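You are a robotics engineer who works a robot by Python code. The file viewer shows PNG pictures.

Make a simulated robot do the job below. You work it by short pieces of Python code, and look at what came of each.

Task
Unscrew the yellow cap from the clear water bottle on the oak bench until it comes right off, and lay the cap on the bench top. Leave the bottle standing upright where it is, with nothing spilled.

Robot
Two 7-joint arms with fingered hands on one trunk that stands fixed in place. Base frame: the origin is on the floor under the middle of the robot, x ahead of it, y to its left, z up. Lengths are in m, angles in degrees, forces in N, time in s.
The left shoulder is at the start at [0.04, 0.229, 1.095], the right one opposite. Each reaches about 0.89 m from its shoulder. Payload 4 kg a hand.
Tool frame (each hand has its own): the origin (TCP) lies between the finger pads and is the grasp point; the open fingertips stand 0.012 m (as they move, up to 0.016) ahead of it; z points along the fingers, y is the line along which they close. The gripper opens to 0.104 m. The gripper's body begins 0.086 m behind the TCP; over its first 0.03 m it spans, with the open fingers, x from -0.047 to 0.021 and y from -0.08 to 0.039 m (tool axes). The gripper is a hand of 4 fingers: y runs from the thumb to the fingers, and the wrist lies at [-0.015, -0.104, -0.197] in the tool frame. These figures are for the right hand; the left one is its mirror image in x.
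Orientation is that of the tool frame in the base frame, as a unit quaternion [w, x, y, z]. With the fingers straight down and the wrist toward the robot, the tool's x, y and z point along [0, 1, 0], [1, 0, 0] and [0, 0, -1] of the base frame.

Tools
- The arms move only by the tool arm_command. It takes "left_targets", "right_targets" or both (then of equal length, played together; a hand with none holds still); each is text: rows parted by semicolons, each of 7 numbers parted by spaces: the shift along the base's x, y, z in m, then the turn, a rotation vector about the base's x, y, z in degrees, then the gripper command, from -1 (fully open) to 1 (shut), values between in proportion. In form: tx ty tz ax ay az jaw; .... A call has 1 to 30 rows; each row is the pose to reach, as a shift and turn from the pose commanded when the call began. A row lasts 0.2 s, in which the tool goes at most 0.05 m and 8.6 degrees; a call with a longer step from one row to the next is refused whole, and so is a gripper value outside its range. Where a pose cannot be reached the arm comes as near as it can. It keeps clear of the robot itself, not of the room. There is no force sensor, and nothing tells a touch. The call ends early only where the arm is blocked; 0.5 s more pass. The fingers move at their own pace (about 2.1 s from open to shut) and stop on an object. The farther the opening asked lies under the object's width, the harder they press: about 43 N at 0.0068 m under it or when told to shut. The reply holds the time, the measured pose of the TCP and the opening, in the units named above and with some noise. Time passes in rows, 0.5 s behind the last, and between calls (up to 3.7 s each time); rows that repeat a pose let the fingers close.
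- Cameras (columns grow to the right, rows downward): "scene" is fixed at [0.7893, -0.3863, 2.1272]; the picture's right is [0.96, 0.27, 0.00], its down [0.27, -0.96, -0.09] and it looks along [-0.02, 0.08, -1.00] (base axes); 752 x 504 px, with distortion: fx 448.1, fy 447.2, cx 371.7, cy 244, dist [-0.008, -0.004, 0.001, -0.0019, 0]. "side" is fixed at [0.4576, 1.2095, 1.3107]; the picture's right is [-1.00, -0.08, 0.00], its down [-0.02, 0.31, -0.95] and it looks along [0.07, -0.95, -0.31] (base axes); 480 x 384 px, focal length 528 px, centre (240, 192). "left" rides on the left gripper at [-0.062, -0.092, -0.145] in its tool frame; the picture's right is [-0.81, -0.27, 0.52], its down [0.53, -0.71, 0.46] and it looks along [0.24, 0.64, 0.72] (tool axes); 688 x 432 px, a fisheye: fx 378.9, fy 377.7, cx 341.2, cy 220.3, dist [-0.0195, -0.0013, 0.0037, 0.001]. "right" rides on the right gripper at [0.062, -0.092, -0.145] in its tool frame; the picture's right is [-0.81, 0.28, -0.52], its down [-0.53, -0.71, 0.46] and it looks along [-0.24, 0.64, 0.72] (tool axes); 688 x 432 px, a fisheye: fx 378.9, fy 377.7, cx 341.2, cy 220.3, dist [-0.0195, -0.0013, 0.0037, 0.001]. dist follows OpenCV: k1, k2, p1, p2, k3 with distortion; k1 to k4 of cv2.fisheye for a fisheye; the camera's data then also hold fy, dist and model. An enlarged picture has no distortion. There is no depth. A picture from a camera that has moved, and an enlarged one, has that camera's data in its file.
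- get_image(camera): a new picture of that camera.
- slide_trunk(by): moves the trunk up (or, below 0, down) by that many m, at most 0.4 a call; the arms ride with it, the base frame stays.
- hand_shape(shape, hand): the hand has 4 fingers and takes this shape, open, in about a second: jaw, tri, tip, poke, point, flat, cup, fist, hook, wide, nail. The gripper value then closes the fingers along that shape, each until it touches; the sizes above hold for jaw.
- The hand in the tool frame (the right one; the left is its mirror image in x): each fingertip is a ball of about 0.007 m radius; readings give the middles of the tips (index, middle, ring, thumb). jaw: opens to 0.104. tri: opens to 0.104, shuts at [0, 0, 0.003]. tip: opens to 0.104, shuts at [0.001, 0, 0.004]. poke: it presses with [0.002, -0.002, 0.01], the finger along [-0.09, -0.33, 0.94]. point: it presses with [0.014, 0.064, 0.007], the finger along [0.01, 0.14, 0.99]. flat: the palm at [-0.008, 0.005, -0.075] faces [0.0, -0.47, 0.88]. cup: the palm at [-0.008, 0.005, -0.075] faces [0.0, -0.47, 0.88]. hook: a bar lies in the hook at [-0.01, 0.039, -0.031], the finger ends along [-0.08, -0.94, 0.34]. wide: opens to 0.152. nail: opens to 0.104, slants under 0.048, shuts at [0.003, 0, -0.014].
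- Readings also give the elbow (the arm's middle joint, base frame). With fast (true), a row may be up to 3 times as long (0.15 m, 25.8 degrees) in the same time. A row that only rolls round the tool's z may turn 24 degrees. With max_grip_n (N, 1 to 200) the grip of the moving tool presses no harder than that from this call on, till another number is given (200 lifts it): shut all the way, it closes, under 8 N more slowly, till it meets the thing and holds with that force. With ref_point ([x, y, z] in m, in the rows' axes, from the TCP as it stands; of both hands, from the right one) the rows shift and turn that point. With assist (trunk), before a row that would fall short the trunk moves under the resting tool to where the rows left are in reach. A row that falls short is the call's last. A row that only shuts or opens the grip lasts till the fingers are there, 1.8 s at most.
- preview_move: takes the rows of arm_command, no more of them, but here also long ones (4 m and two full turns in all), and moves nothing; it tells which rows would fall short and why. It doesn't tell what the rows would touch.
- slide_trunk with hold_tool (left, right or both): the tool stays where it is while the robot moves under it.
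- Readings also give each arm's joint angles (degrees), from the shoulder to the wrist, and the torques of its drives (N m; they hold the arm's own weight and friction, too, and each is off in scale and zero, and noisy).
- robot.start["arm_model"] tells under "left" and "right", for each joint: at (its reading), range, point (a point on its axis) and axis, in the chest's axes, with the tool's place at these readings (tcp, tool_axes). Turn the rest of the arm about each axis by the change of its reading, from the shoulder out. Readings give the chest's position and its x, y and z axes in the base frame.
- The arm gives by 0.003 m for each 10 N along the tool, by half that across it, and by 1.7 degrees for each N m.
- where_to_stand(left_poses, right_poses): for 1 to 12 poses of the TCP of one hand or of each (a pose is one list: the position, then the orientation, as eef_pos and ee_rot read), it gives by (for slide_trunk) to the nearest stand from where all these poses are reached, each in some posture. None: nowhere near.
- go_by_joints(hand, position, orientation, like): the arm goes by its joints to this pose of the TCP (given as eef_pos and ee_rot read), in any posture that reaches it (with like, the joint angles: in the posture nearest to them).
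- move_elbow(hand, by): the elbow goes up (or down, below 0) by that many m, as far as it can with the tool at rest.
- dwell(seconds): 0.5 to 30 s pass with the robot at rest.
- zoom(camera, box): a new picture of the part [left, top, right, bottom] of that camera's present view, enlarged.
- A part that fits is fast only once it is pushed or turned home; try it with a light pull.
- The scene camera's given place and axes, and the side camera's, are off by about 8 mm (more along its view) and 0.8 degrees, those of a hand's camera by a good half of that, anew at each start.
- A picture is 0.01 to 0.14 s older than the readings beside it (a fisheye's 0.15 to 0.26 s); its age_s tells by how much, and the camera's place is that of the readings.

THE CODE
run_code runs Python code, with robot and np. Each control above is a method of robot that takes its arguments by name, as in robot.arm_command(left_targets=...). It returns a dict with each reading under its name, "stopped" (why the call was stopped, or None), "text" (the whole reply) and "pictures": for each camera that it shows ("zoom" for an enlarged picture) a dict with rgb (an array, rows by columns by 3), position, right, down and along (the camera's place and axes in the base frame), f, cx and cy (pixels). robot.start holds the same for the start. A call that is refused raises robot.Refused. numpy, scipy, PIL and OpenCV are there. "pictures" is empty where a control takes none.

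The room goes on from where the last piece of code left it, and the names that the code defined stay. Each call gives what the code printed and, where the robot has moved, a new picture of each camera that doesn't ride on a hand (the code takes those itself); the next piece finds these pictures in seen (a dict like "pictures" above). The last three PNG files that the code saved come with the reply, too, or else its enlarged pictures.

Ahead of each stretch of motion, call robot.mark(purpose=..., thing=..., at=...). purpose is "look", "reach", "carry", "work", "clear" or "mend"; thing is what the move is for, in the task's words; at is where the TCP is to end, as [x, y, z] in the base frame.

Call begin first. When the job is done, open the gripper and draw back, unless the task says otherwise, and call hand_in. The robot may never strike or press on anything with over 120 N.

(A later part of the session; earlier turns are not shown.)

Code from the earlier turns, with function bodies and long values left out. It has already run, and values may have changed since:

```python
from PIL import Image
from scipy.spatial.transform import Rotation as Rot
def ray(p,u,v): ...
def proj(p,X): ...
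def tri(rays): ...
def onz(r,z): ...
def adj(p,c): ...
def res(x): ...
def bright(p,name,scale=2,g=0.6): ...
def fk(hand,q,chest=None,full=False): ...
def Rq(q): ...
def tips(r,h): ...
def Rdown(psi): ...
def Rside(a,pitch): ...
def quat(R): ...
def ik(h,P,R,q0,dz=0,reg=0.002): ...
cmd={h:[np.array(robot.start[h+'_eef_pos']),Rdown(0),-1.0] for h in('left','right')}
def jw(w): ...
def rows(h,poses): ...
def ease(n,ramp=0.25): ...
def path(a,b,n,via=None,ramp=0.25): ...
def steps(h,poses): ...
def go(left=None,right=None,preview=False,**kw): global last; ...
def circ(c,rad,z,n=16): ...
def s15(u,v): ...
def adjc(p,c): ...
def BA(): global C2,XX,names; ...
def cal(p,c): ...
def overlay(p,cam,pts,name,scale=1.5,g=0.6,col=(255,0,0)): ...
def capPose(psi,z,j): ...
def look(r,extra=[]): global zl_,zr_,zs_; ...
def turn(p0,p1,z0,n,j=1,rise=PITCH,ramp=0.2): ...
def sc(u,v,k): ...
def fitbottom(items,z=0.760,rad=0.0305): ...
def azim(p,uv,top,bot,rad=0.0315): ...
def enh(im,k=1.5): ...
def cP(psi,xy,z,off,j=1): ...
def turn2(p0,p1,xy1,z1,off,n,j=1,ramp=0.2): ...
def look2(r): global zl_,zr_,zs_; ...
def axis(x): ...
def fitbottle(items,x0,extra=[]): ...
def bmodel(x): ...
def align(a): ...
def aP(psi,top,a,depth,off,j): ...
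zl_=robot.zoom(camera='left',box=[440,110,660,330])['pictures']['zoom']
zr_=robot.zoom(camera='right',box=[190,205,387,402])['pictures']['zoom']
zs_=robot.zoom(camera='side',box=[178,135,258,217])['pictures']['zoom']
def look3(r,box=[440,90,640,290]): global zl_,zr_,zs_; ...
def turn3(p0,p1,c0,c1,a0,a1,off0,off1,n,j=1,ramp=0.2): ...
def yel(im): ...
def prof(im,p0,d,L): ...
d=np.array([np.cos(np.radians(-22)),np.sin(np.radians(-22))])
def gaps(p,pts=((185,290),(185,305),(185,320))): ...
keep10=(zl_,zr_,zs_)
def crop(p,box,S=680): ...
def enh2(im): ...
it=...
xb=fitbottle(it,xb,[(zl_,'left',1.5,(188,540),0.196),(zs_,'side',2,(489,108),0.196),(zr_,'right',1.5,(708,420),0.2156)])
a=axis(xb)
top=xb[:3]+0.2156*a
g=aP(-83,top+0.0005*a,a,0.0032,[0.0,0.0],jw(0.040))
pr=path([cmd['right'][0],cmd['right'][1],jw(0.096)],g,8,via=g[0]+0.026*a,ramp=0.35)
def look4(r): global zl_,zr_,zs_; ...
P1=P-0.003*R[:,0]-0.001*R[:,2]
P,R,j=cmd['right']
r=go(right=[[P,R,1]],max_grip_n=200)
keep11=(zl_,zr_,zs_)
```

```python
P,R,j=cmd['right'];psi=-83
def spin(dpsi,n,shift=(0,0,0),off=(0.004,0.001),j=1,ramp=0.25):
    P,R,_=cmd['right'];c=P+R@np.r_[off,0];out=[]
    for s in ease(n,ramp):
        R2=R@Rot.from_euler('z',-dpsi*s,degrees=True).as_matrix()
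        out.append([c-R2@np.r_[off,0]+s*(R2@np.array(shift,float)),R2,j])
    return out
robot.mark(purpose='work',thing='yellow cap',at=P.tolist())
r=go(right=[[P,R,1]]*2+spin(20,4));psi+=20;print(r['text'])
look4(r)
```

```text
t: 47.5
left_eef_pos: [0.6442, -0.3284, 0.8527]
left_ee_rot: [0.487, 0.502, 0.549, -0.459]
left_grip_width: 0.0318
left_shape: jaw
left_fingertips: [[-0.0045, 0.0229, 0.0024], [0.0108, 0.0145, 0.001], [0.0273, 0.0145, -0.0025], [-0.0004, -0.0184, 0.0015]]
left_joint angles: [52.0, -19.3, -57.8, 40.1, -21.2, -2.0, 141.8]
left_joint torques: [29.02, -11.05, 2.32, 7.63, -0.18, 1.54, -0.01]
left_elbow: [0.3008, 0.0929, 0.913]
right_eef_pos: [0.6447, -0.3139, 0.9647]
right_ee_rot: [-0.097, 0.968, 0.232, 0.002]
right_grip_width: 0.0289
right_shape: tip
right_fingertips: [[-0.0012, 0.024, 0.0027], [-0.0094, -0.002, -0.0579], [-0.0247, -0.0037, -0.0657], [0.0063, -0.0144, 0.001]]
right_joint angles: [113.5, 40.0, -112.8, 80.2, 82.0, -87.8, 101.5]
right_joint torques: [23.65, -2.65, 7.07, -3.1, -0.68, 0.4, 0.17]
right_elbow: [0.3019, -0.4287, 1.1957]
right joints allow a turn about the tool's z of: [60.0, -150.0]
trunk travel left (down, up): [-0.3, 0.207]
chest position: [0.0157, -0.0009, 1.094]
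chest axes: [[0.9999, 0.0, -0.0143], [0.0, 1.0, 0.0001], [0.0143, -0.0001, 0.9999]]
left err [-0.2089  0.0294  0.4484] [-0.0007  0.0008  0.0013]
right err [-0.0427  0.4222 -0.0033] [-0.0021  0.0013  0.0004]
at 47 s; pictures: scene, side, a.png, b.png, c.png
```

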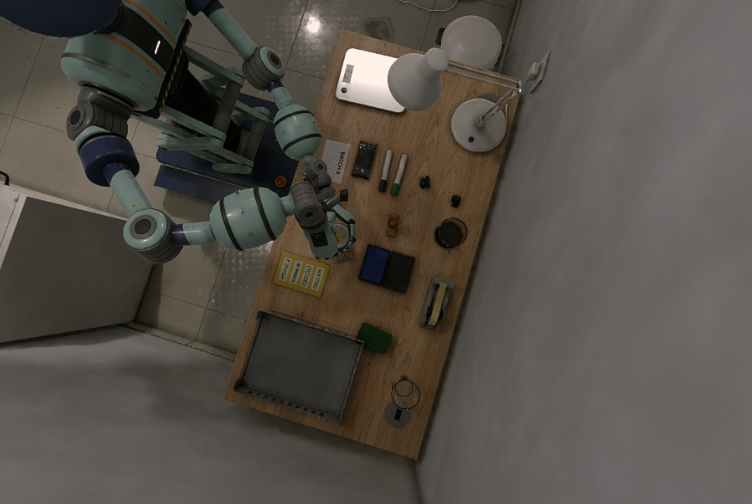

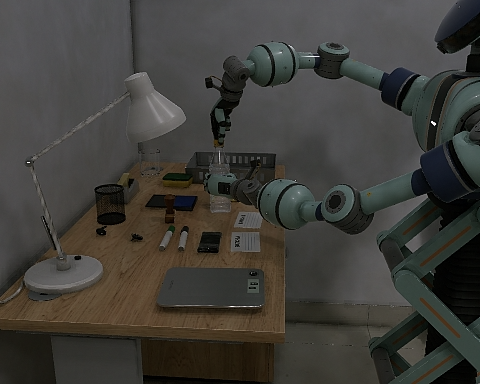

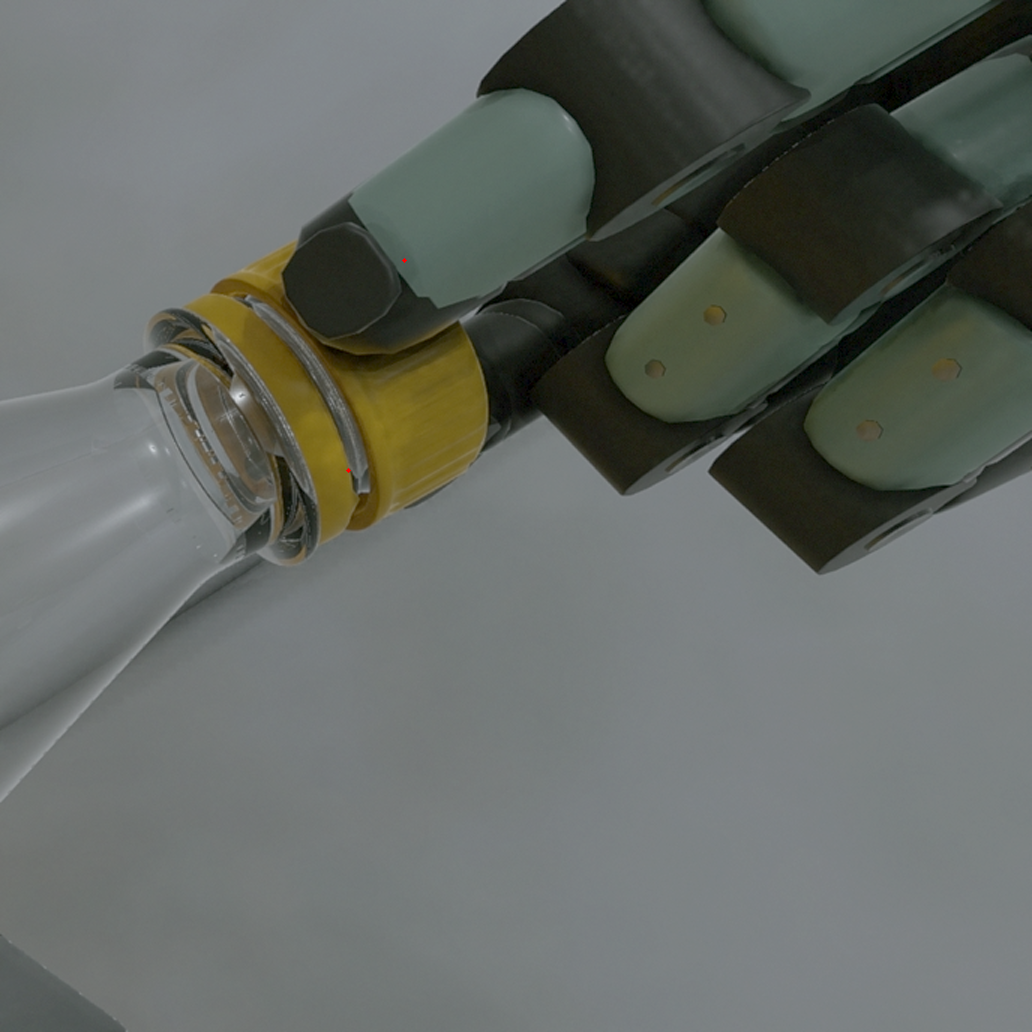

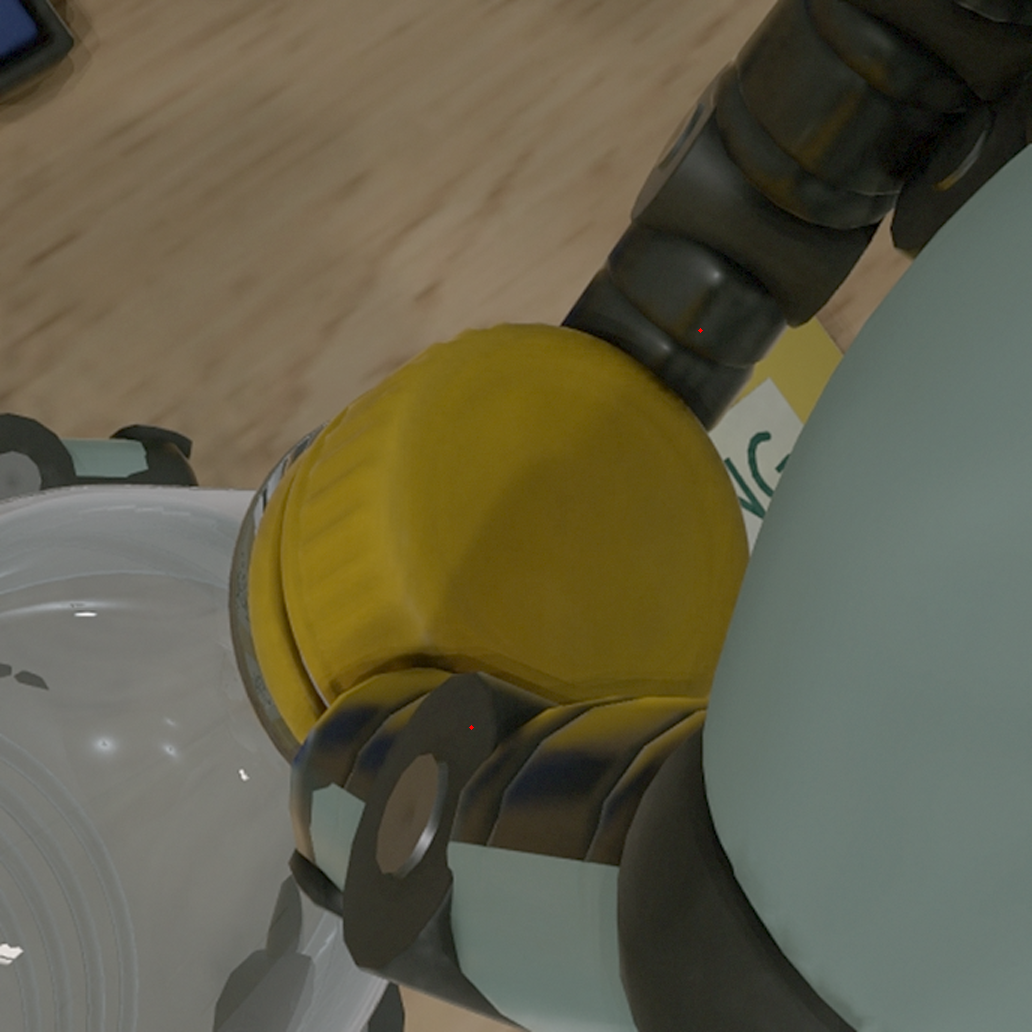

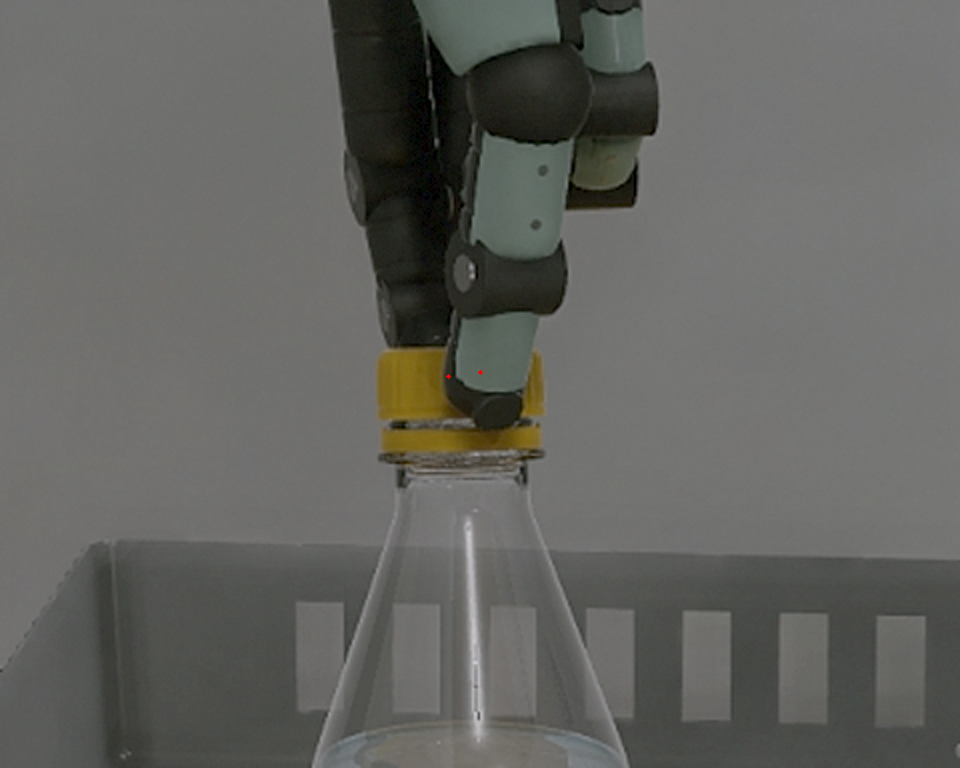

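```python
keep12=(zl_,zr_,zs_)
r=go(right=spin(20,4,shift=(-0.0005,0,0),off=(0.004,0.003)));psi+=20;print(r['text'])
look4(r)
def gaps2(p):
    im=p['rgb'].astype(np.float32)
    for p0 in((165,275),(165,290),(165,305)):
        t,v=prof(im,p0,d,215);i=np.where(np.diff((v>25).astype(int))!=0)[0];print(np.round(np.diff(t[i]),1),end=' ')
    print()
gaps2(keep11[0]);gaps2(keep12[0]);gaps2(zl_)
```

```text
t: 48.8
left_eef_pos: [0.6451, -0.3289, 0.8524]
left_ee_rot: [0.487, 0.499, 0.552, -0.457]
left_grip_width: 0.0314
left_shape: jaw
left_fingertips: [[-0.0044, 0.0237, 0.0003], [0.0108, 0.0145, 0.001], [0.0272, 0.0151, -0.0037], [-0.0004, -0.0166, 0.0006]]
left_joint angles: [52.0, -19.1, -58.0, 40.9, -21.0, -3.3, 142.0]
left_joint torques: [27.59, -12.56, 2.23, 8.28, -0.45, 1.99, -0.11]
left_elbow: [0.2987, 0.0929, 0.9103]
right_eef_pos: [0.6431, -0.3172, 0.9634]
right_ee_rot: [-0.097, 0.915, 0.39, 0.018]
right_grip_width: 0.0305
right_shape: tip
right_fingertips: [[-0.0019, 0.0257, 0.0026], [-0.0094, -0.002, -0.0579], [-0.0247, -0.0037, -0.0657], [0.0102, -0.011, 0.0002]]
right_joint angles: [114.5, 46.5, -112.4, 86.8, 79.3, -77.1, 86.5]
right_joint torques: [22.52, -5.09, 7.86, -3.16, -0.79, 1.25, -0.19]
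right_elbow: [0.2797, -0.4594, 1.1886]
right joints allow a turn about the tool's z of: [80.0, -130.0]
trunk travel left (down, up): [-0.3, 0.207]
chest position: [0.0149, 0.0, 1.0935]
chest axes: [[0.9999, 0.0, -0.0141], [0.0, 1.0, 0.0003], [0.0141, -0.0003, 0.9999]]
left err [-0.092   0.2382  0.9215] [0.0002 0.0003 0.001 ]
right err [ 0.1061  0.6664 -0.7677] [-0.0033  0.0001 -0.0005]
[29.  12.2 93.5] [29.  12.5 92.2] [28.2 13.  90.8] 
[27.8 13.2 12.2] [27.8 13.5 92.2] [28.5 13.  91. ] 
[26.] [26.8 13.   5.  19.5  3.5] [26.2 12.5 69.8  7.   8.5]
at 49 s; pictures: scene, side, a.png, b.png, c.png
```

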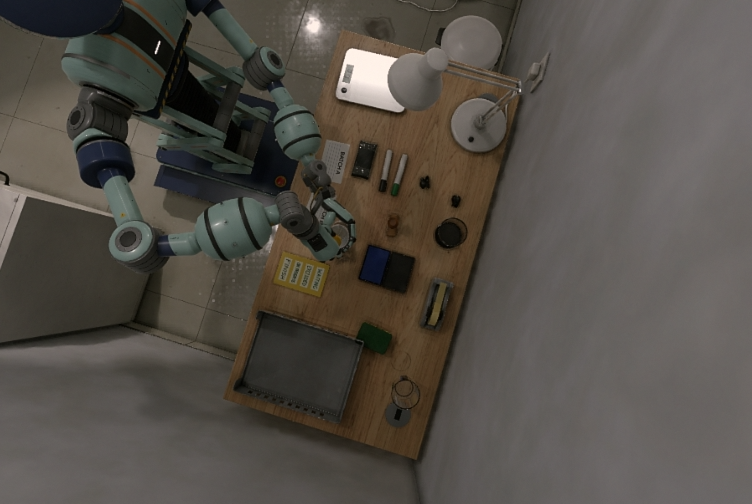

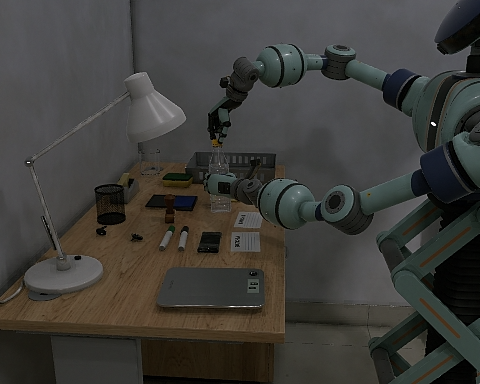

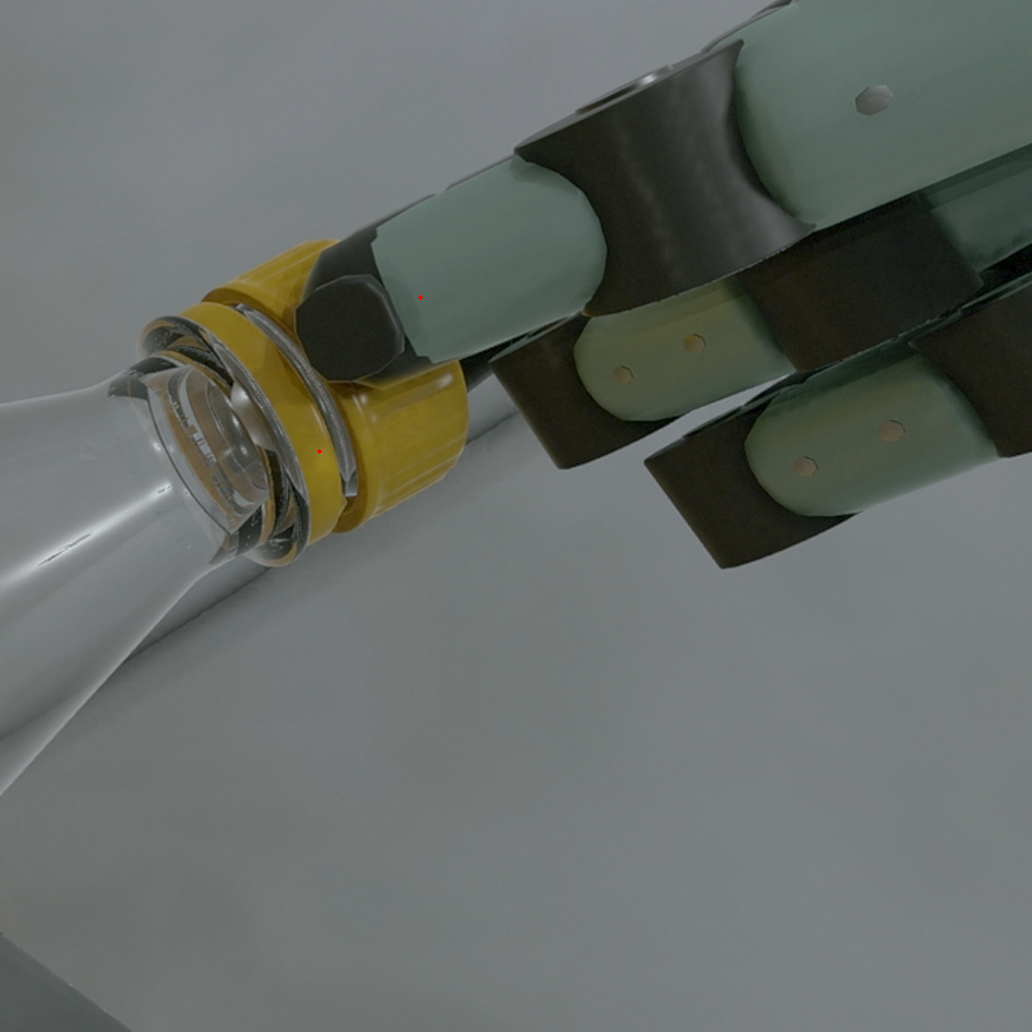

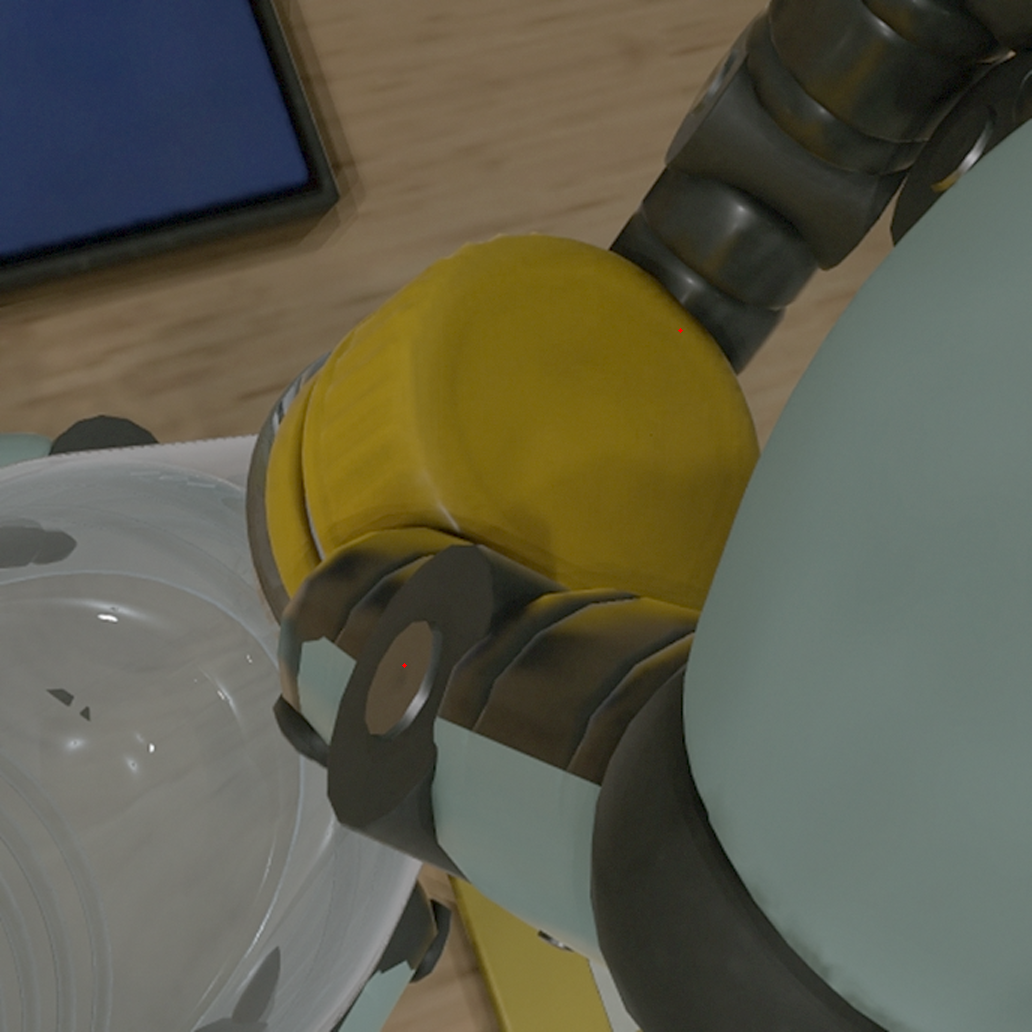

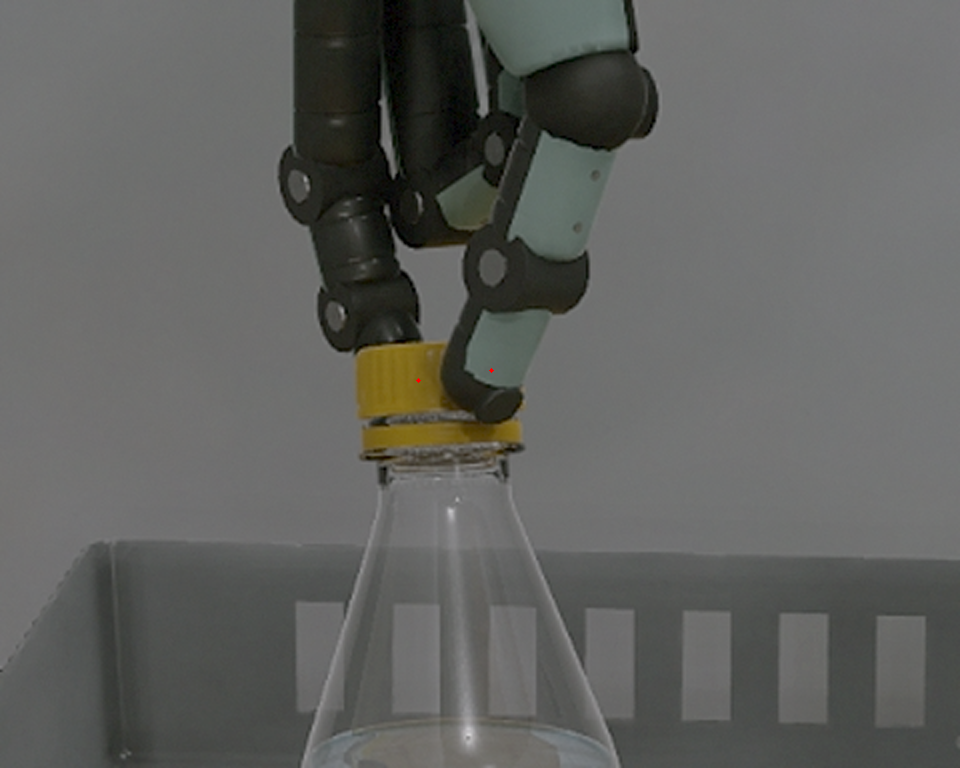

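```python
keep13=(zl_,zr_,zs_)
r=go(right=spin(15,3,off=(0.004,0.007)));psi+=15;print(r['text'])
look4(r);gaps2(zl_)
```

```text
t: 49.9
left_eef_pos: [0.6434, -0.3293, 0.8529]
left_ee_rot: [0.488, 0.502, 0.546, -0.46]
left_grip_width: 0.032
left_shape: jaw
left_fingertips: [[-0.0053, 0.022, 0.0018], [0.0108, 0.0145, 0.001], [0.0275, 0.0174, -0.0036], [0.0008, -0.0163, 0.0002]]
left_joint angles: [52.0, -19.1, -58.0, 40.6, -21.1, -2.0, 141.9]
left_joint torques: [30.88, -10.54, 2.52, 7.8, -0.14, 1.33, 0.05]
left_elbow: [0.2987, 0.0929, 0.9103]
right_eef_pos: [0.6447, -0.3188, 0.9645]
right_ee_rot: [-0.088, 0.853, 0.514, 0.031]
right_grip_width: 0.0113
right_shape: tip
right_fingertips: [[0.0053, -0.0181, -0.0102], [-0.0081, 0.0003, -0.0575], [-0.0249, -0.0035, -0.065], [-0.0039, 0.0124, -0.0098]]
right_joint angles: [113.1, 51.3, -110.0, 89.7, 78.5, -68.8, 71.6]
right_joint torques: [20.42, -4.91, 7.22, -1.48, -0.24, 0.55, 0.02]
right_elbow: [0.2625, -0.4796, 1.1776]
right joints allow a turn about the tool's z of: [90.0, -110.0]
trunk travel left (down, up): [-0.3, 0.207]
chest position: [0.0149, 0.0, 1.0935]
chest axes: [[0.9999, 0.0, -0.0142], [0.0, 1.0, 0.0002], [0.0142, -0.0002, 0.9999]]
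left err [-0.4876 -0.1419  0.2724] [-0.0015 -0.0001  0.0015]
right err [-0.4313  0.1812  0.1693] [-0.0015  0.0005  0.001 ]
[ 32.   13.2 103.2] [  1.8  19.5  31.8  13.  101.2   2.    2.5   8.8   6.5] [ 3.5 20.5 30.5 13.5 97.5 11.5  9. ]
at 50 s; pictures: scene, side, a.png, b.png, c.png
```

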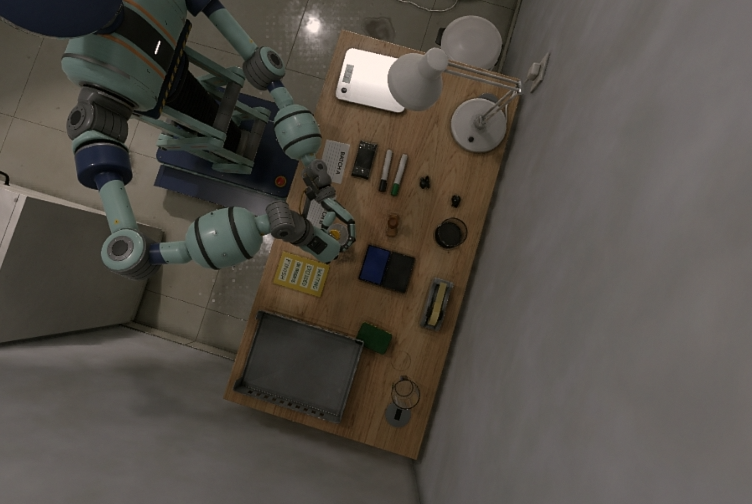

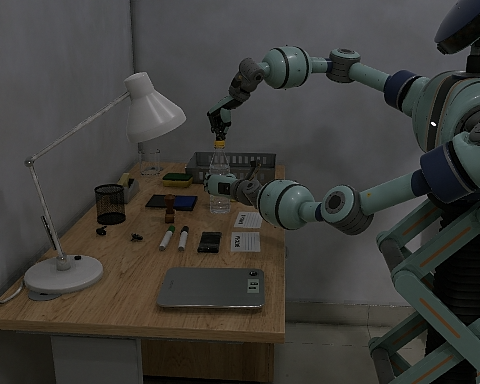

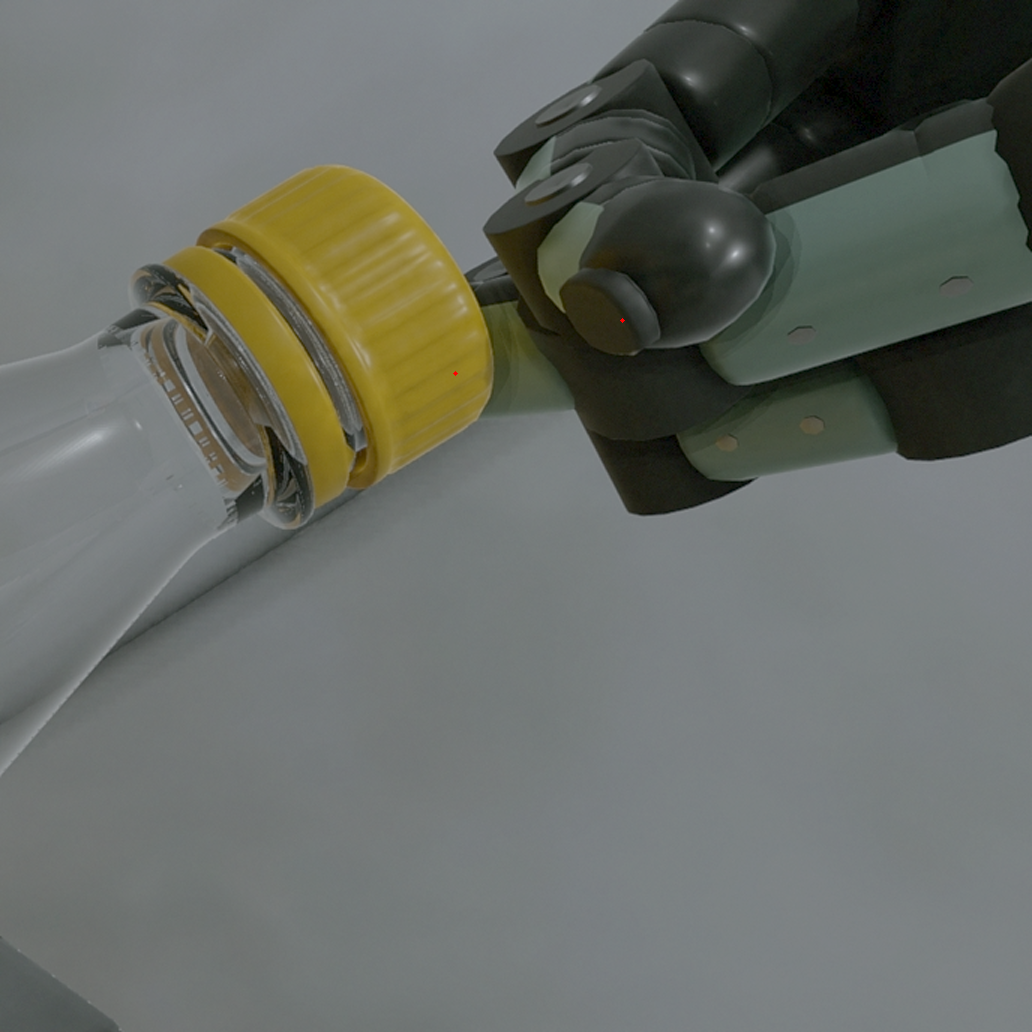

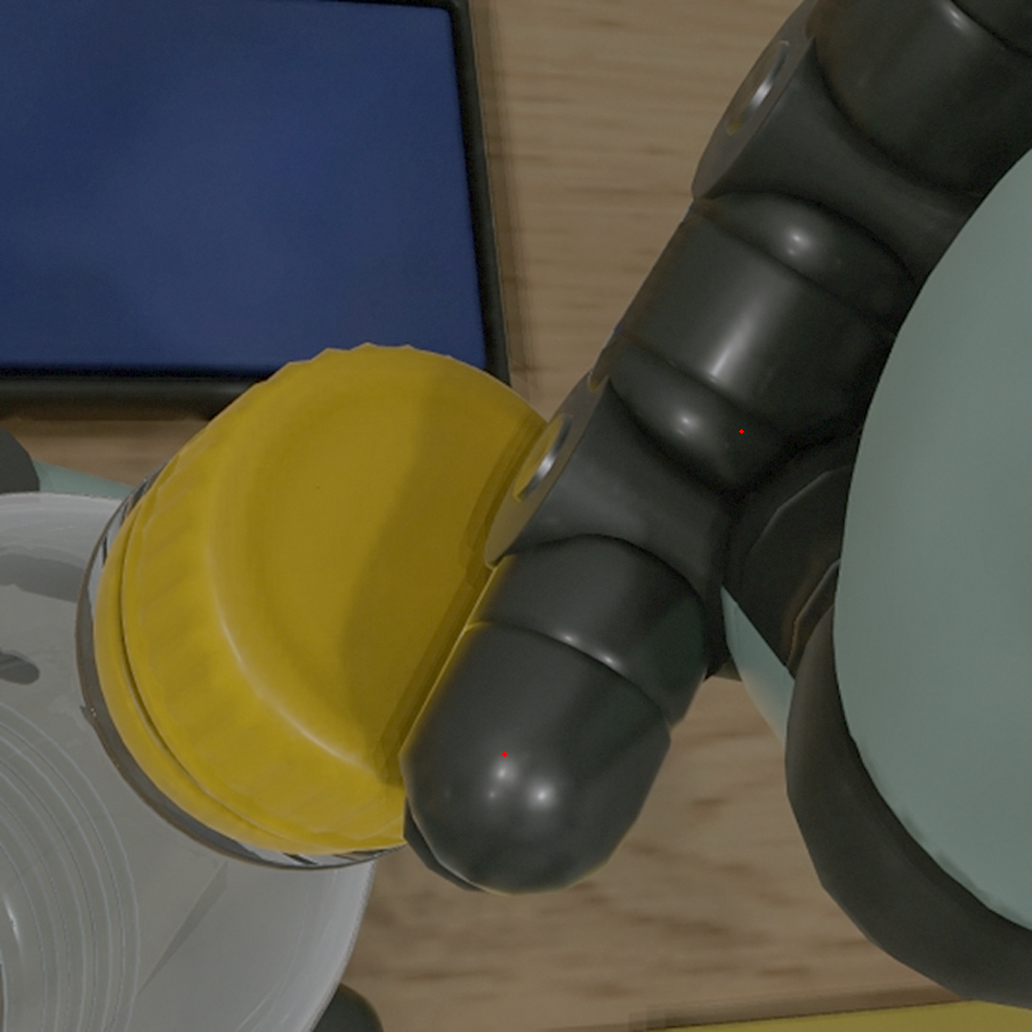

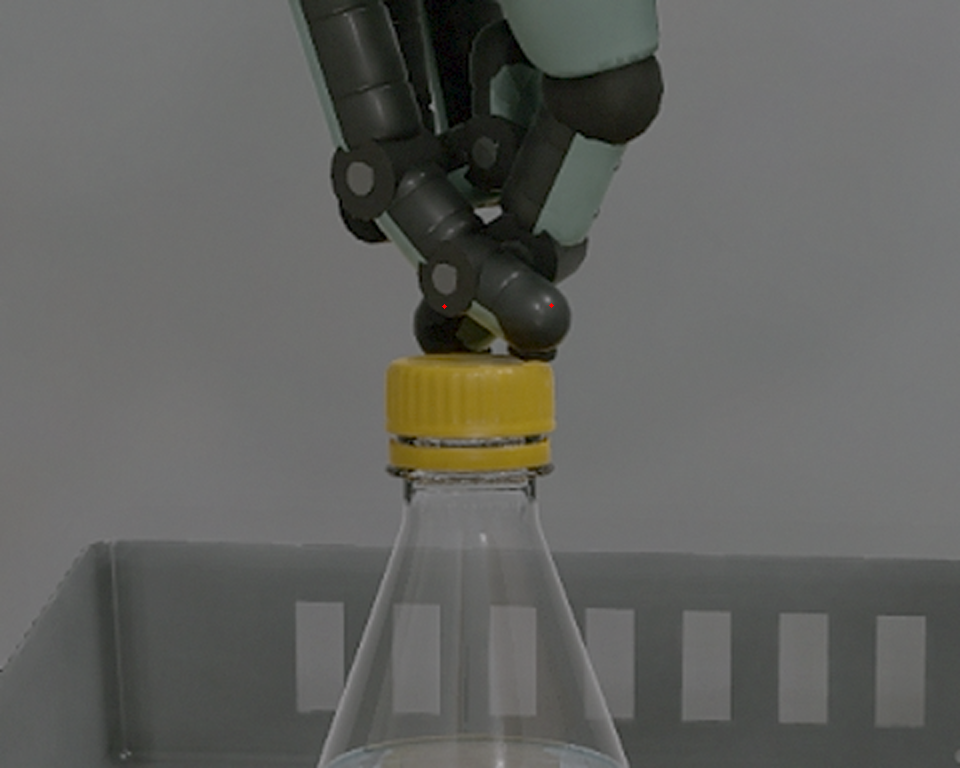

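```python
r14=r;keep14=(zl_,zr_,zs_)
ims=[crop(keep10[0],(125,105,345,335)),crop(keep14[0],(127,105,347,335))]
top_=np.concatenate([enh2(ims[0]),enh2(ims[1])],1)
bot_=(255*(np.concatenate(ims,1)/255.)**0.6).astype(np.uint8)
Image.fromarray(np.concatenate([np.repeat(top_[...,None],3,2),bot_],0)).save('a.png')
gaps2(keep10[0]);gaps2(keep14[0])
zs_=robot.zoom(camera='side',box=[178,135,258,217])['pictures']['zoom'];bright(zs_,'b.png')
z=robot.zoom(camera='left',box=[150,0,688,432])['pictures']['zoom'];bright(z,'c.png',1.5)
```

```text
[31.2 12.8 98.8] [ 2.8 18.8 30.8 12.8 96.8] [ 4.5 20.5 29.5 13.  93.2] 
[ 32.   13.2 103.2] [  1.8  19.5  31.8  13.  101.2   2.    2.5   8.8   6.5] [ 3.5 20.5 30.5 13.5 97.5 11.5  9. ]
at 50 s; pictures: a.png, b.png, c.png
```

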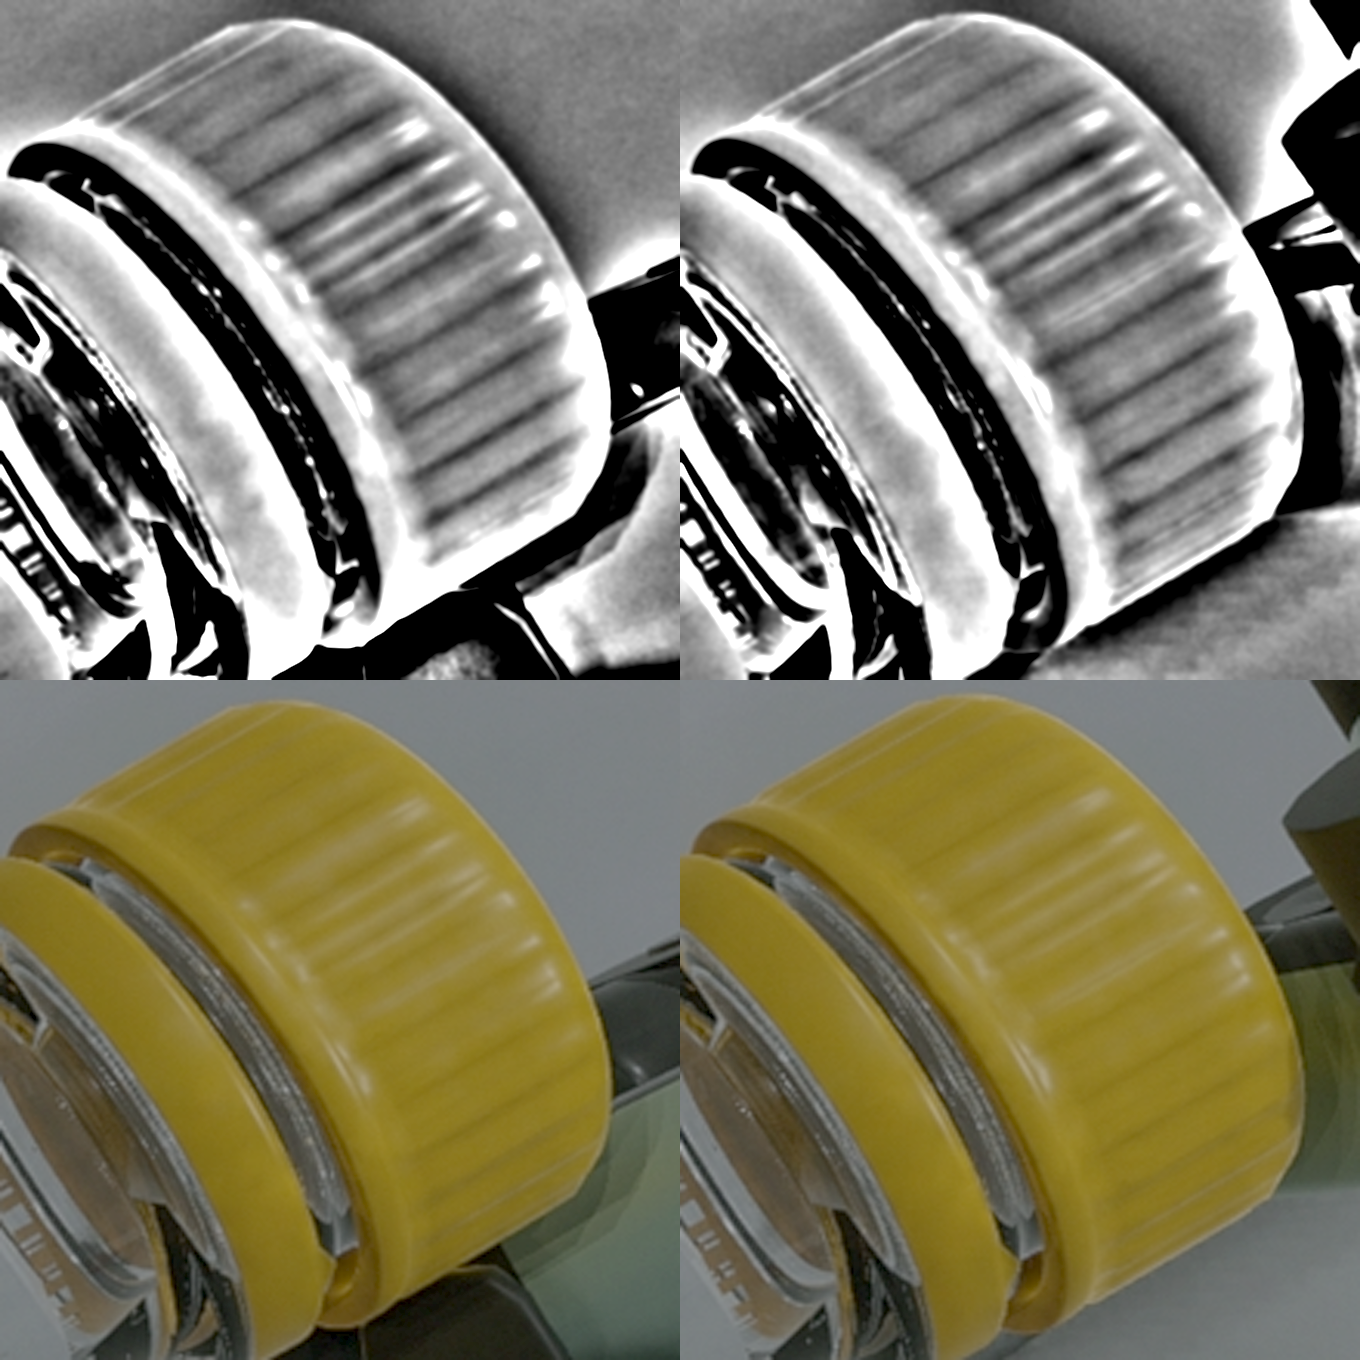

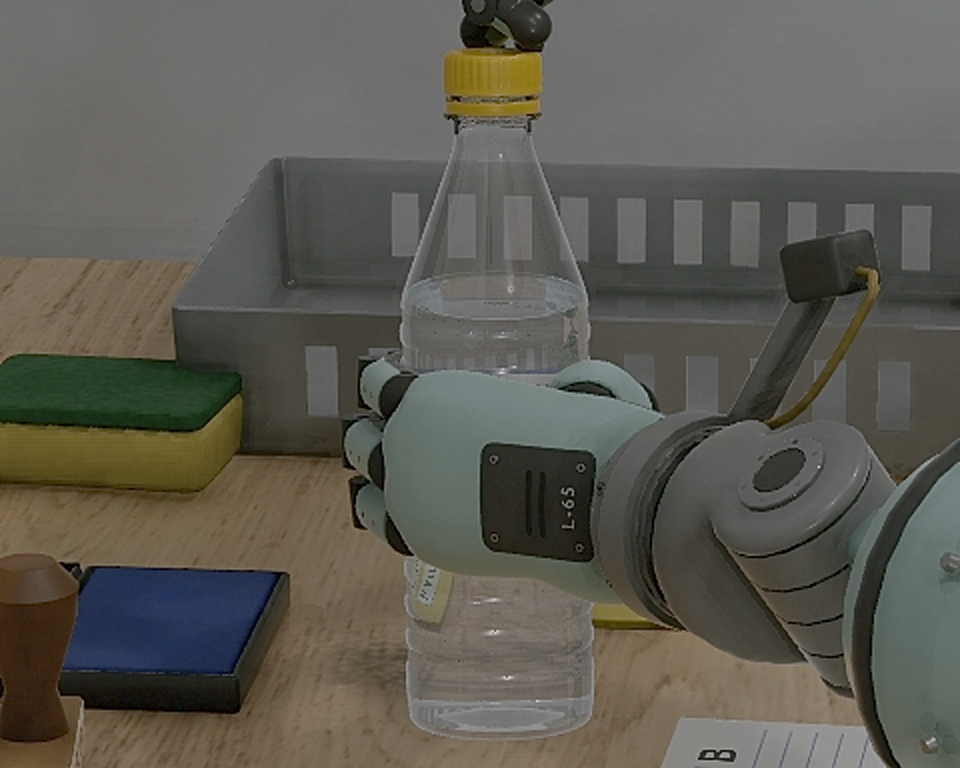

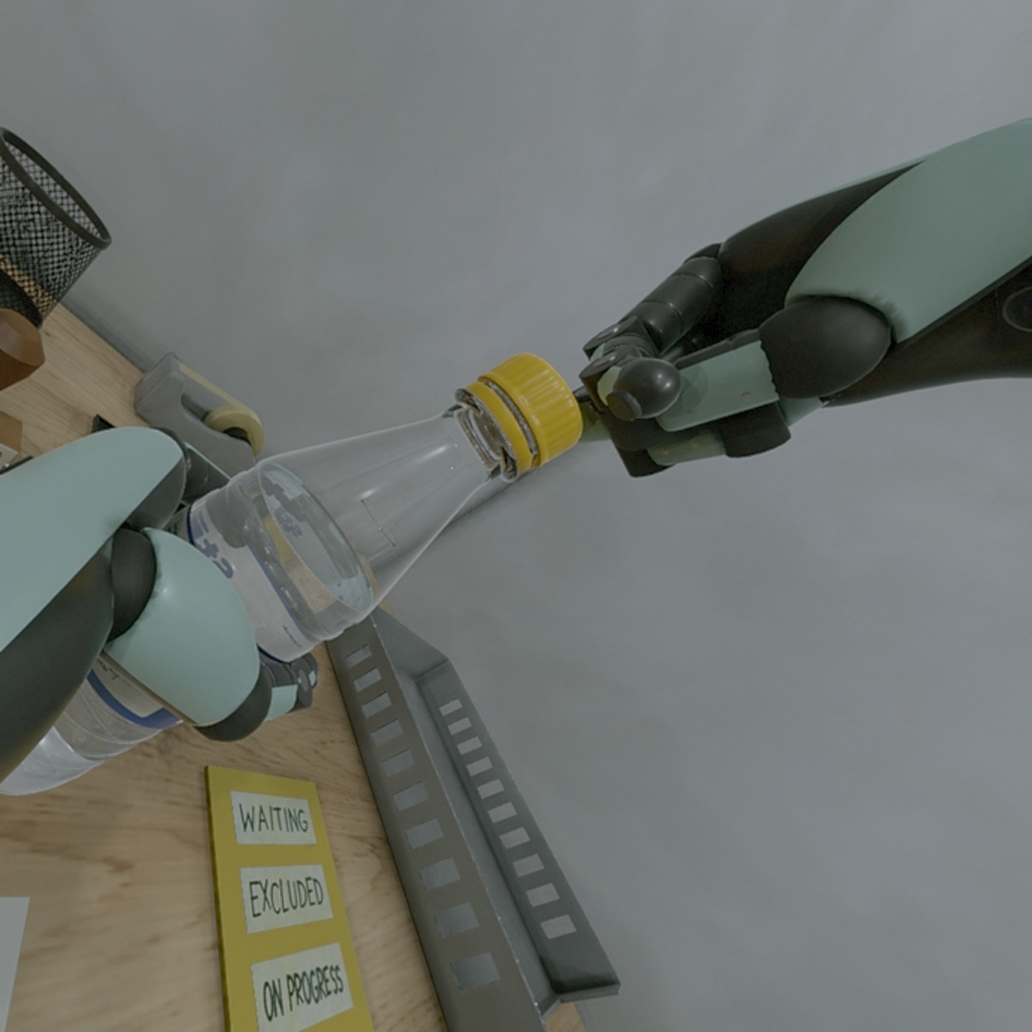

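```python
P,R,_=cmd['right']
hov=aP(-83,np.array([0.6455,-0.312,0.967]),a,-0.024,[0.0,0.0],1)
up=[[P+0.008*a,R,1],[P+0.018*a,R,jw(0.01)]]
pr=up+path(up[-1],hov,8,via=up[-1][0]+0.008*a,ramp=0.15)
for i,p in enumerate(pr[2:]):p[2]=jw(0.01*(i+2))
print(steps('right',pr))
robot.mark(purpose='mend',thing='yellow cap (grip it anew)',at=hov[0].tolist())
r=go(right=pr)
r=robot.hand_shape(shape='tri',hand='right');print(r['text'])
look3(r,[440,60,660,280])
```

```text
[np.float64(0.009999999999999966), np.float64(8.04878048780488)]
t: 53.6
left_eef_pos: [0.6437, -0.3291, 0.8526]
left_ee_rot: [0.487, 0.503, 0.545, -0.46]
left_grip_width: 0.0318
left_shape: jaw
left_fingertips: [[-0.0053, 0.022, 0.0018], [0.0108, 0.0145, 0.001], [0.0271, 0.016, -0.0027], [0.0001, -0.0174, 0.0009]]
left_joint angles: [51.7, -19.4, -57.3, 39.9, -21.5, -1.4, 141.5]
left_joint torques: [29.69, -10.22, 2.2, 7.8, -0.27, 1.22, 0.02]
left_elbow: [0.2987, 0.088, 0.9103]
right_eef_pos: [0.6468, -0.3164, 0.9887]
right_ee_rot: [-0.096, 0.993, 0.06, -0.012]
right_grip_width: 0.0956
right_shape: tri
right_fingertips: [[0.0075, 0.0585, 0.0027], [-0.0089, 0.055, 0.004], [-0.0246, -0.0067, -0.055], [0.0007, -0.0592, 0.0025]]
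right_joint angles: [113.7, 32.8, -112.9, 68.0, 87.9, -99.4, 112.3]
right_joint torques: [24.4, -3.16, 5.93, -2.66, -0.32, -0.3, 0.12]
right_elbow: [0.3209, -0.3934, 1.2083]
trunk travel left (down, up): [-0.3, 0.207]
chest position: [0.017, -0.0011, 1.096]
chest axes: [[0.9999, 0.0, -0.0143], [0.0, 1.0, 0.0002], [0.0143, -0.0002, 0.9999]]
left err [-0.4271 -0.1874  0.0992] [-0.0012  0.0001  0.0012]
right err [-0.0024  0.1009 -0.0748] [-0.0007  0.0005 -0.0013]
at 55 s; pictures: scene, side, a.png, b.png, c.png
```

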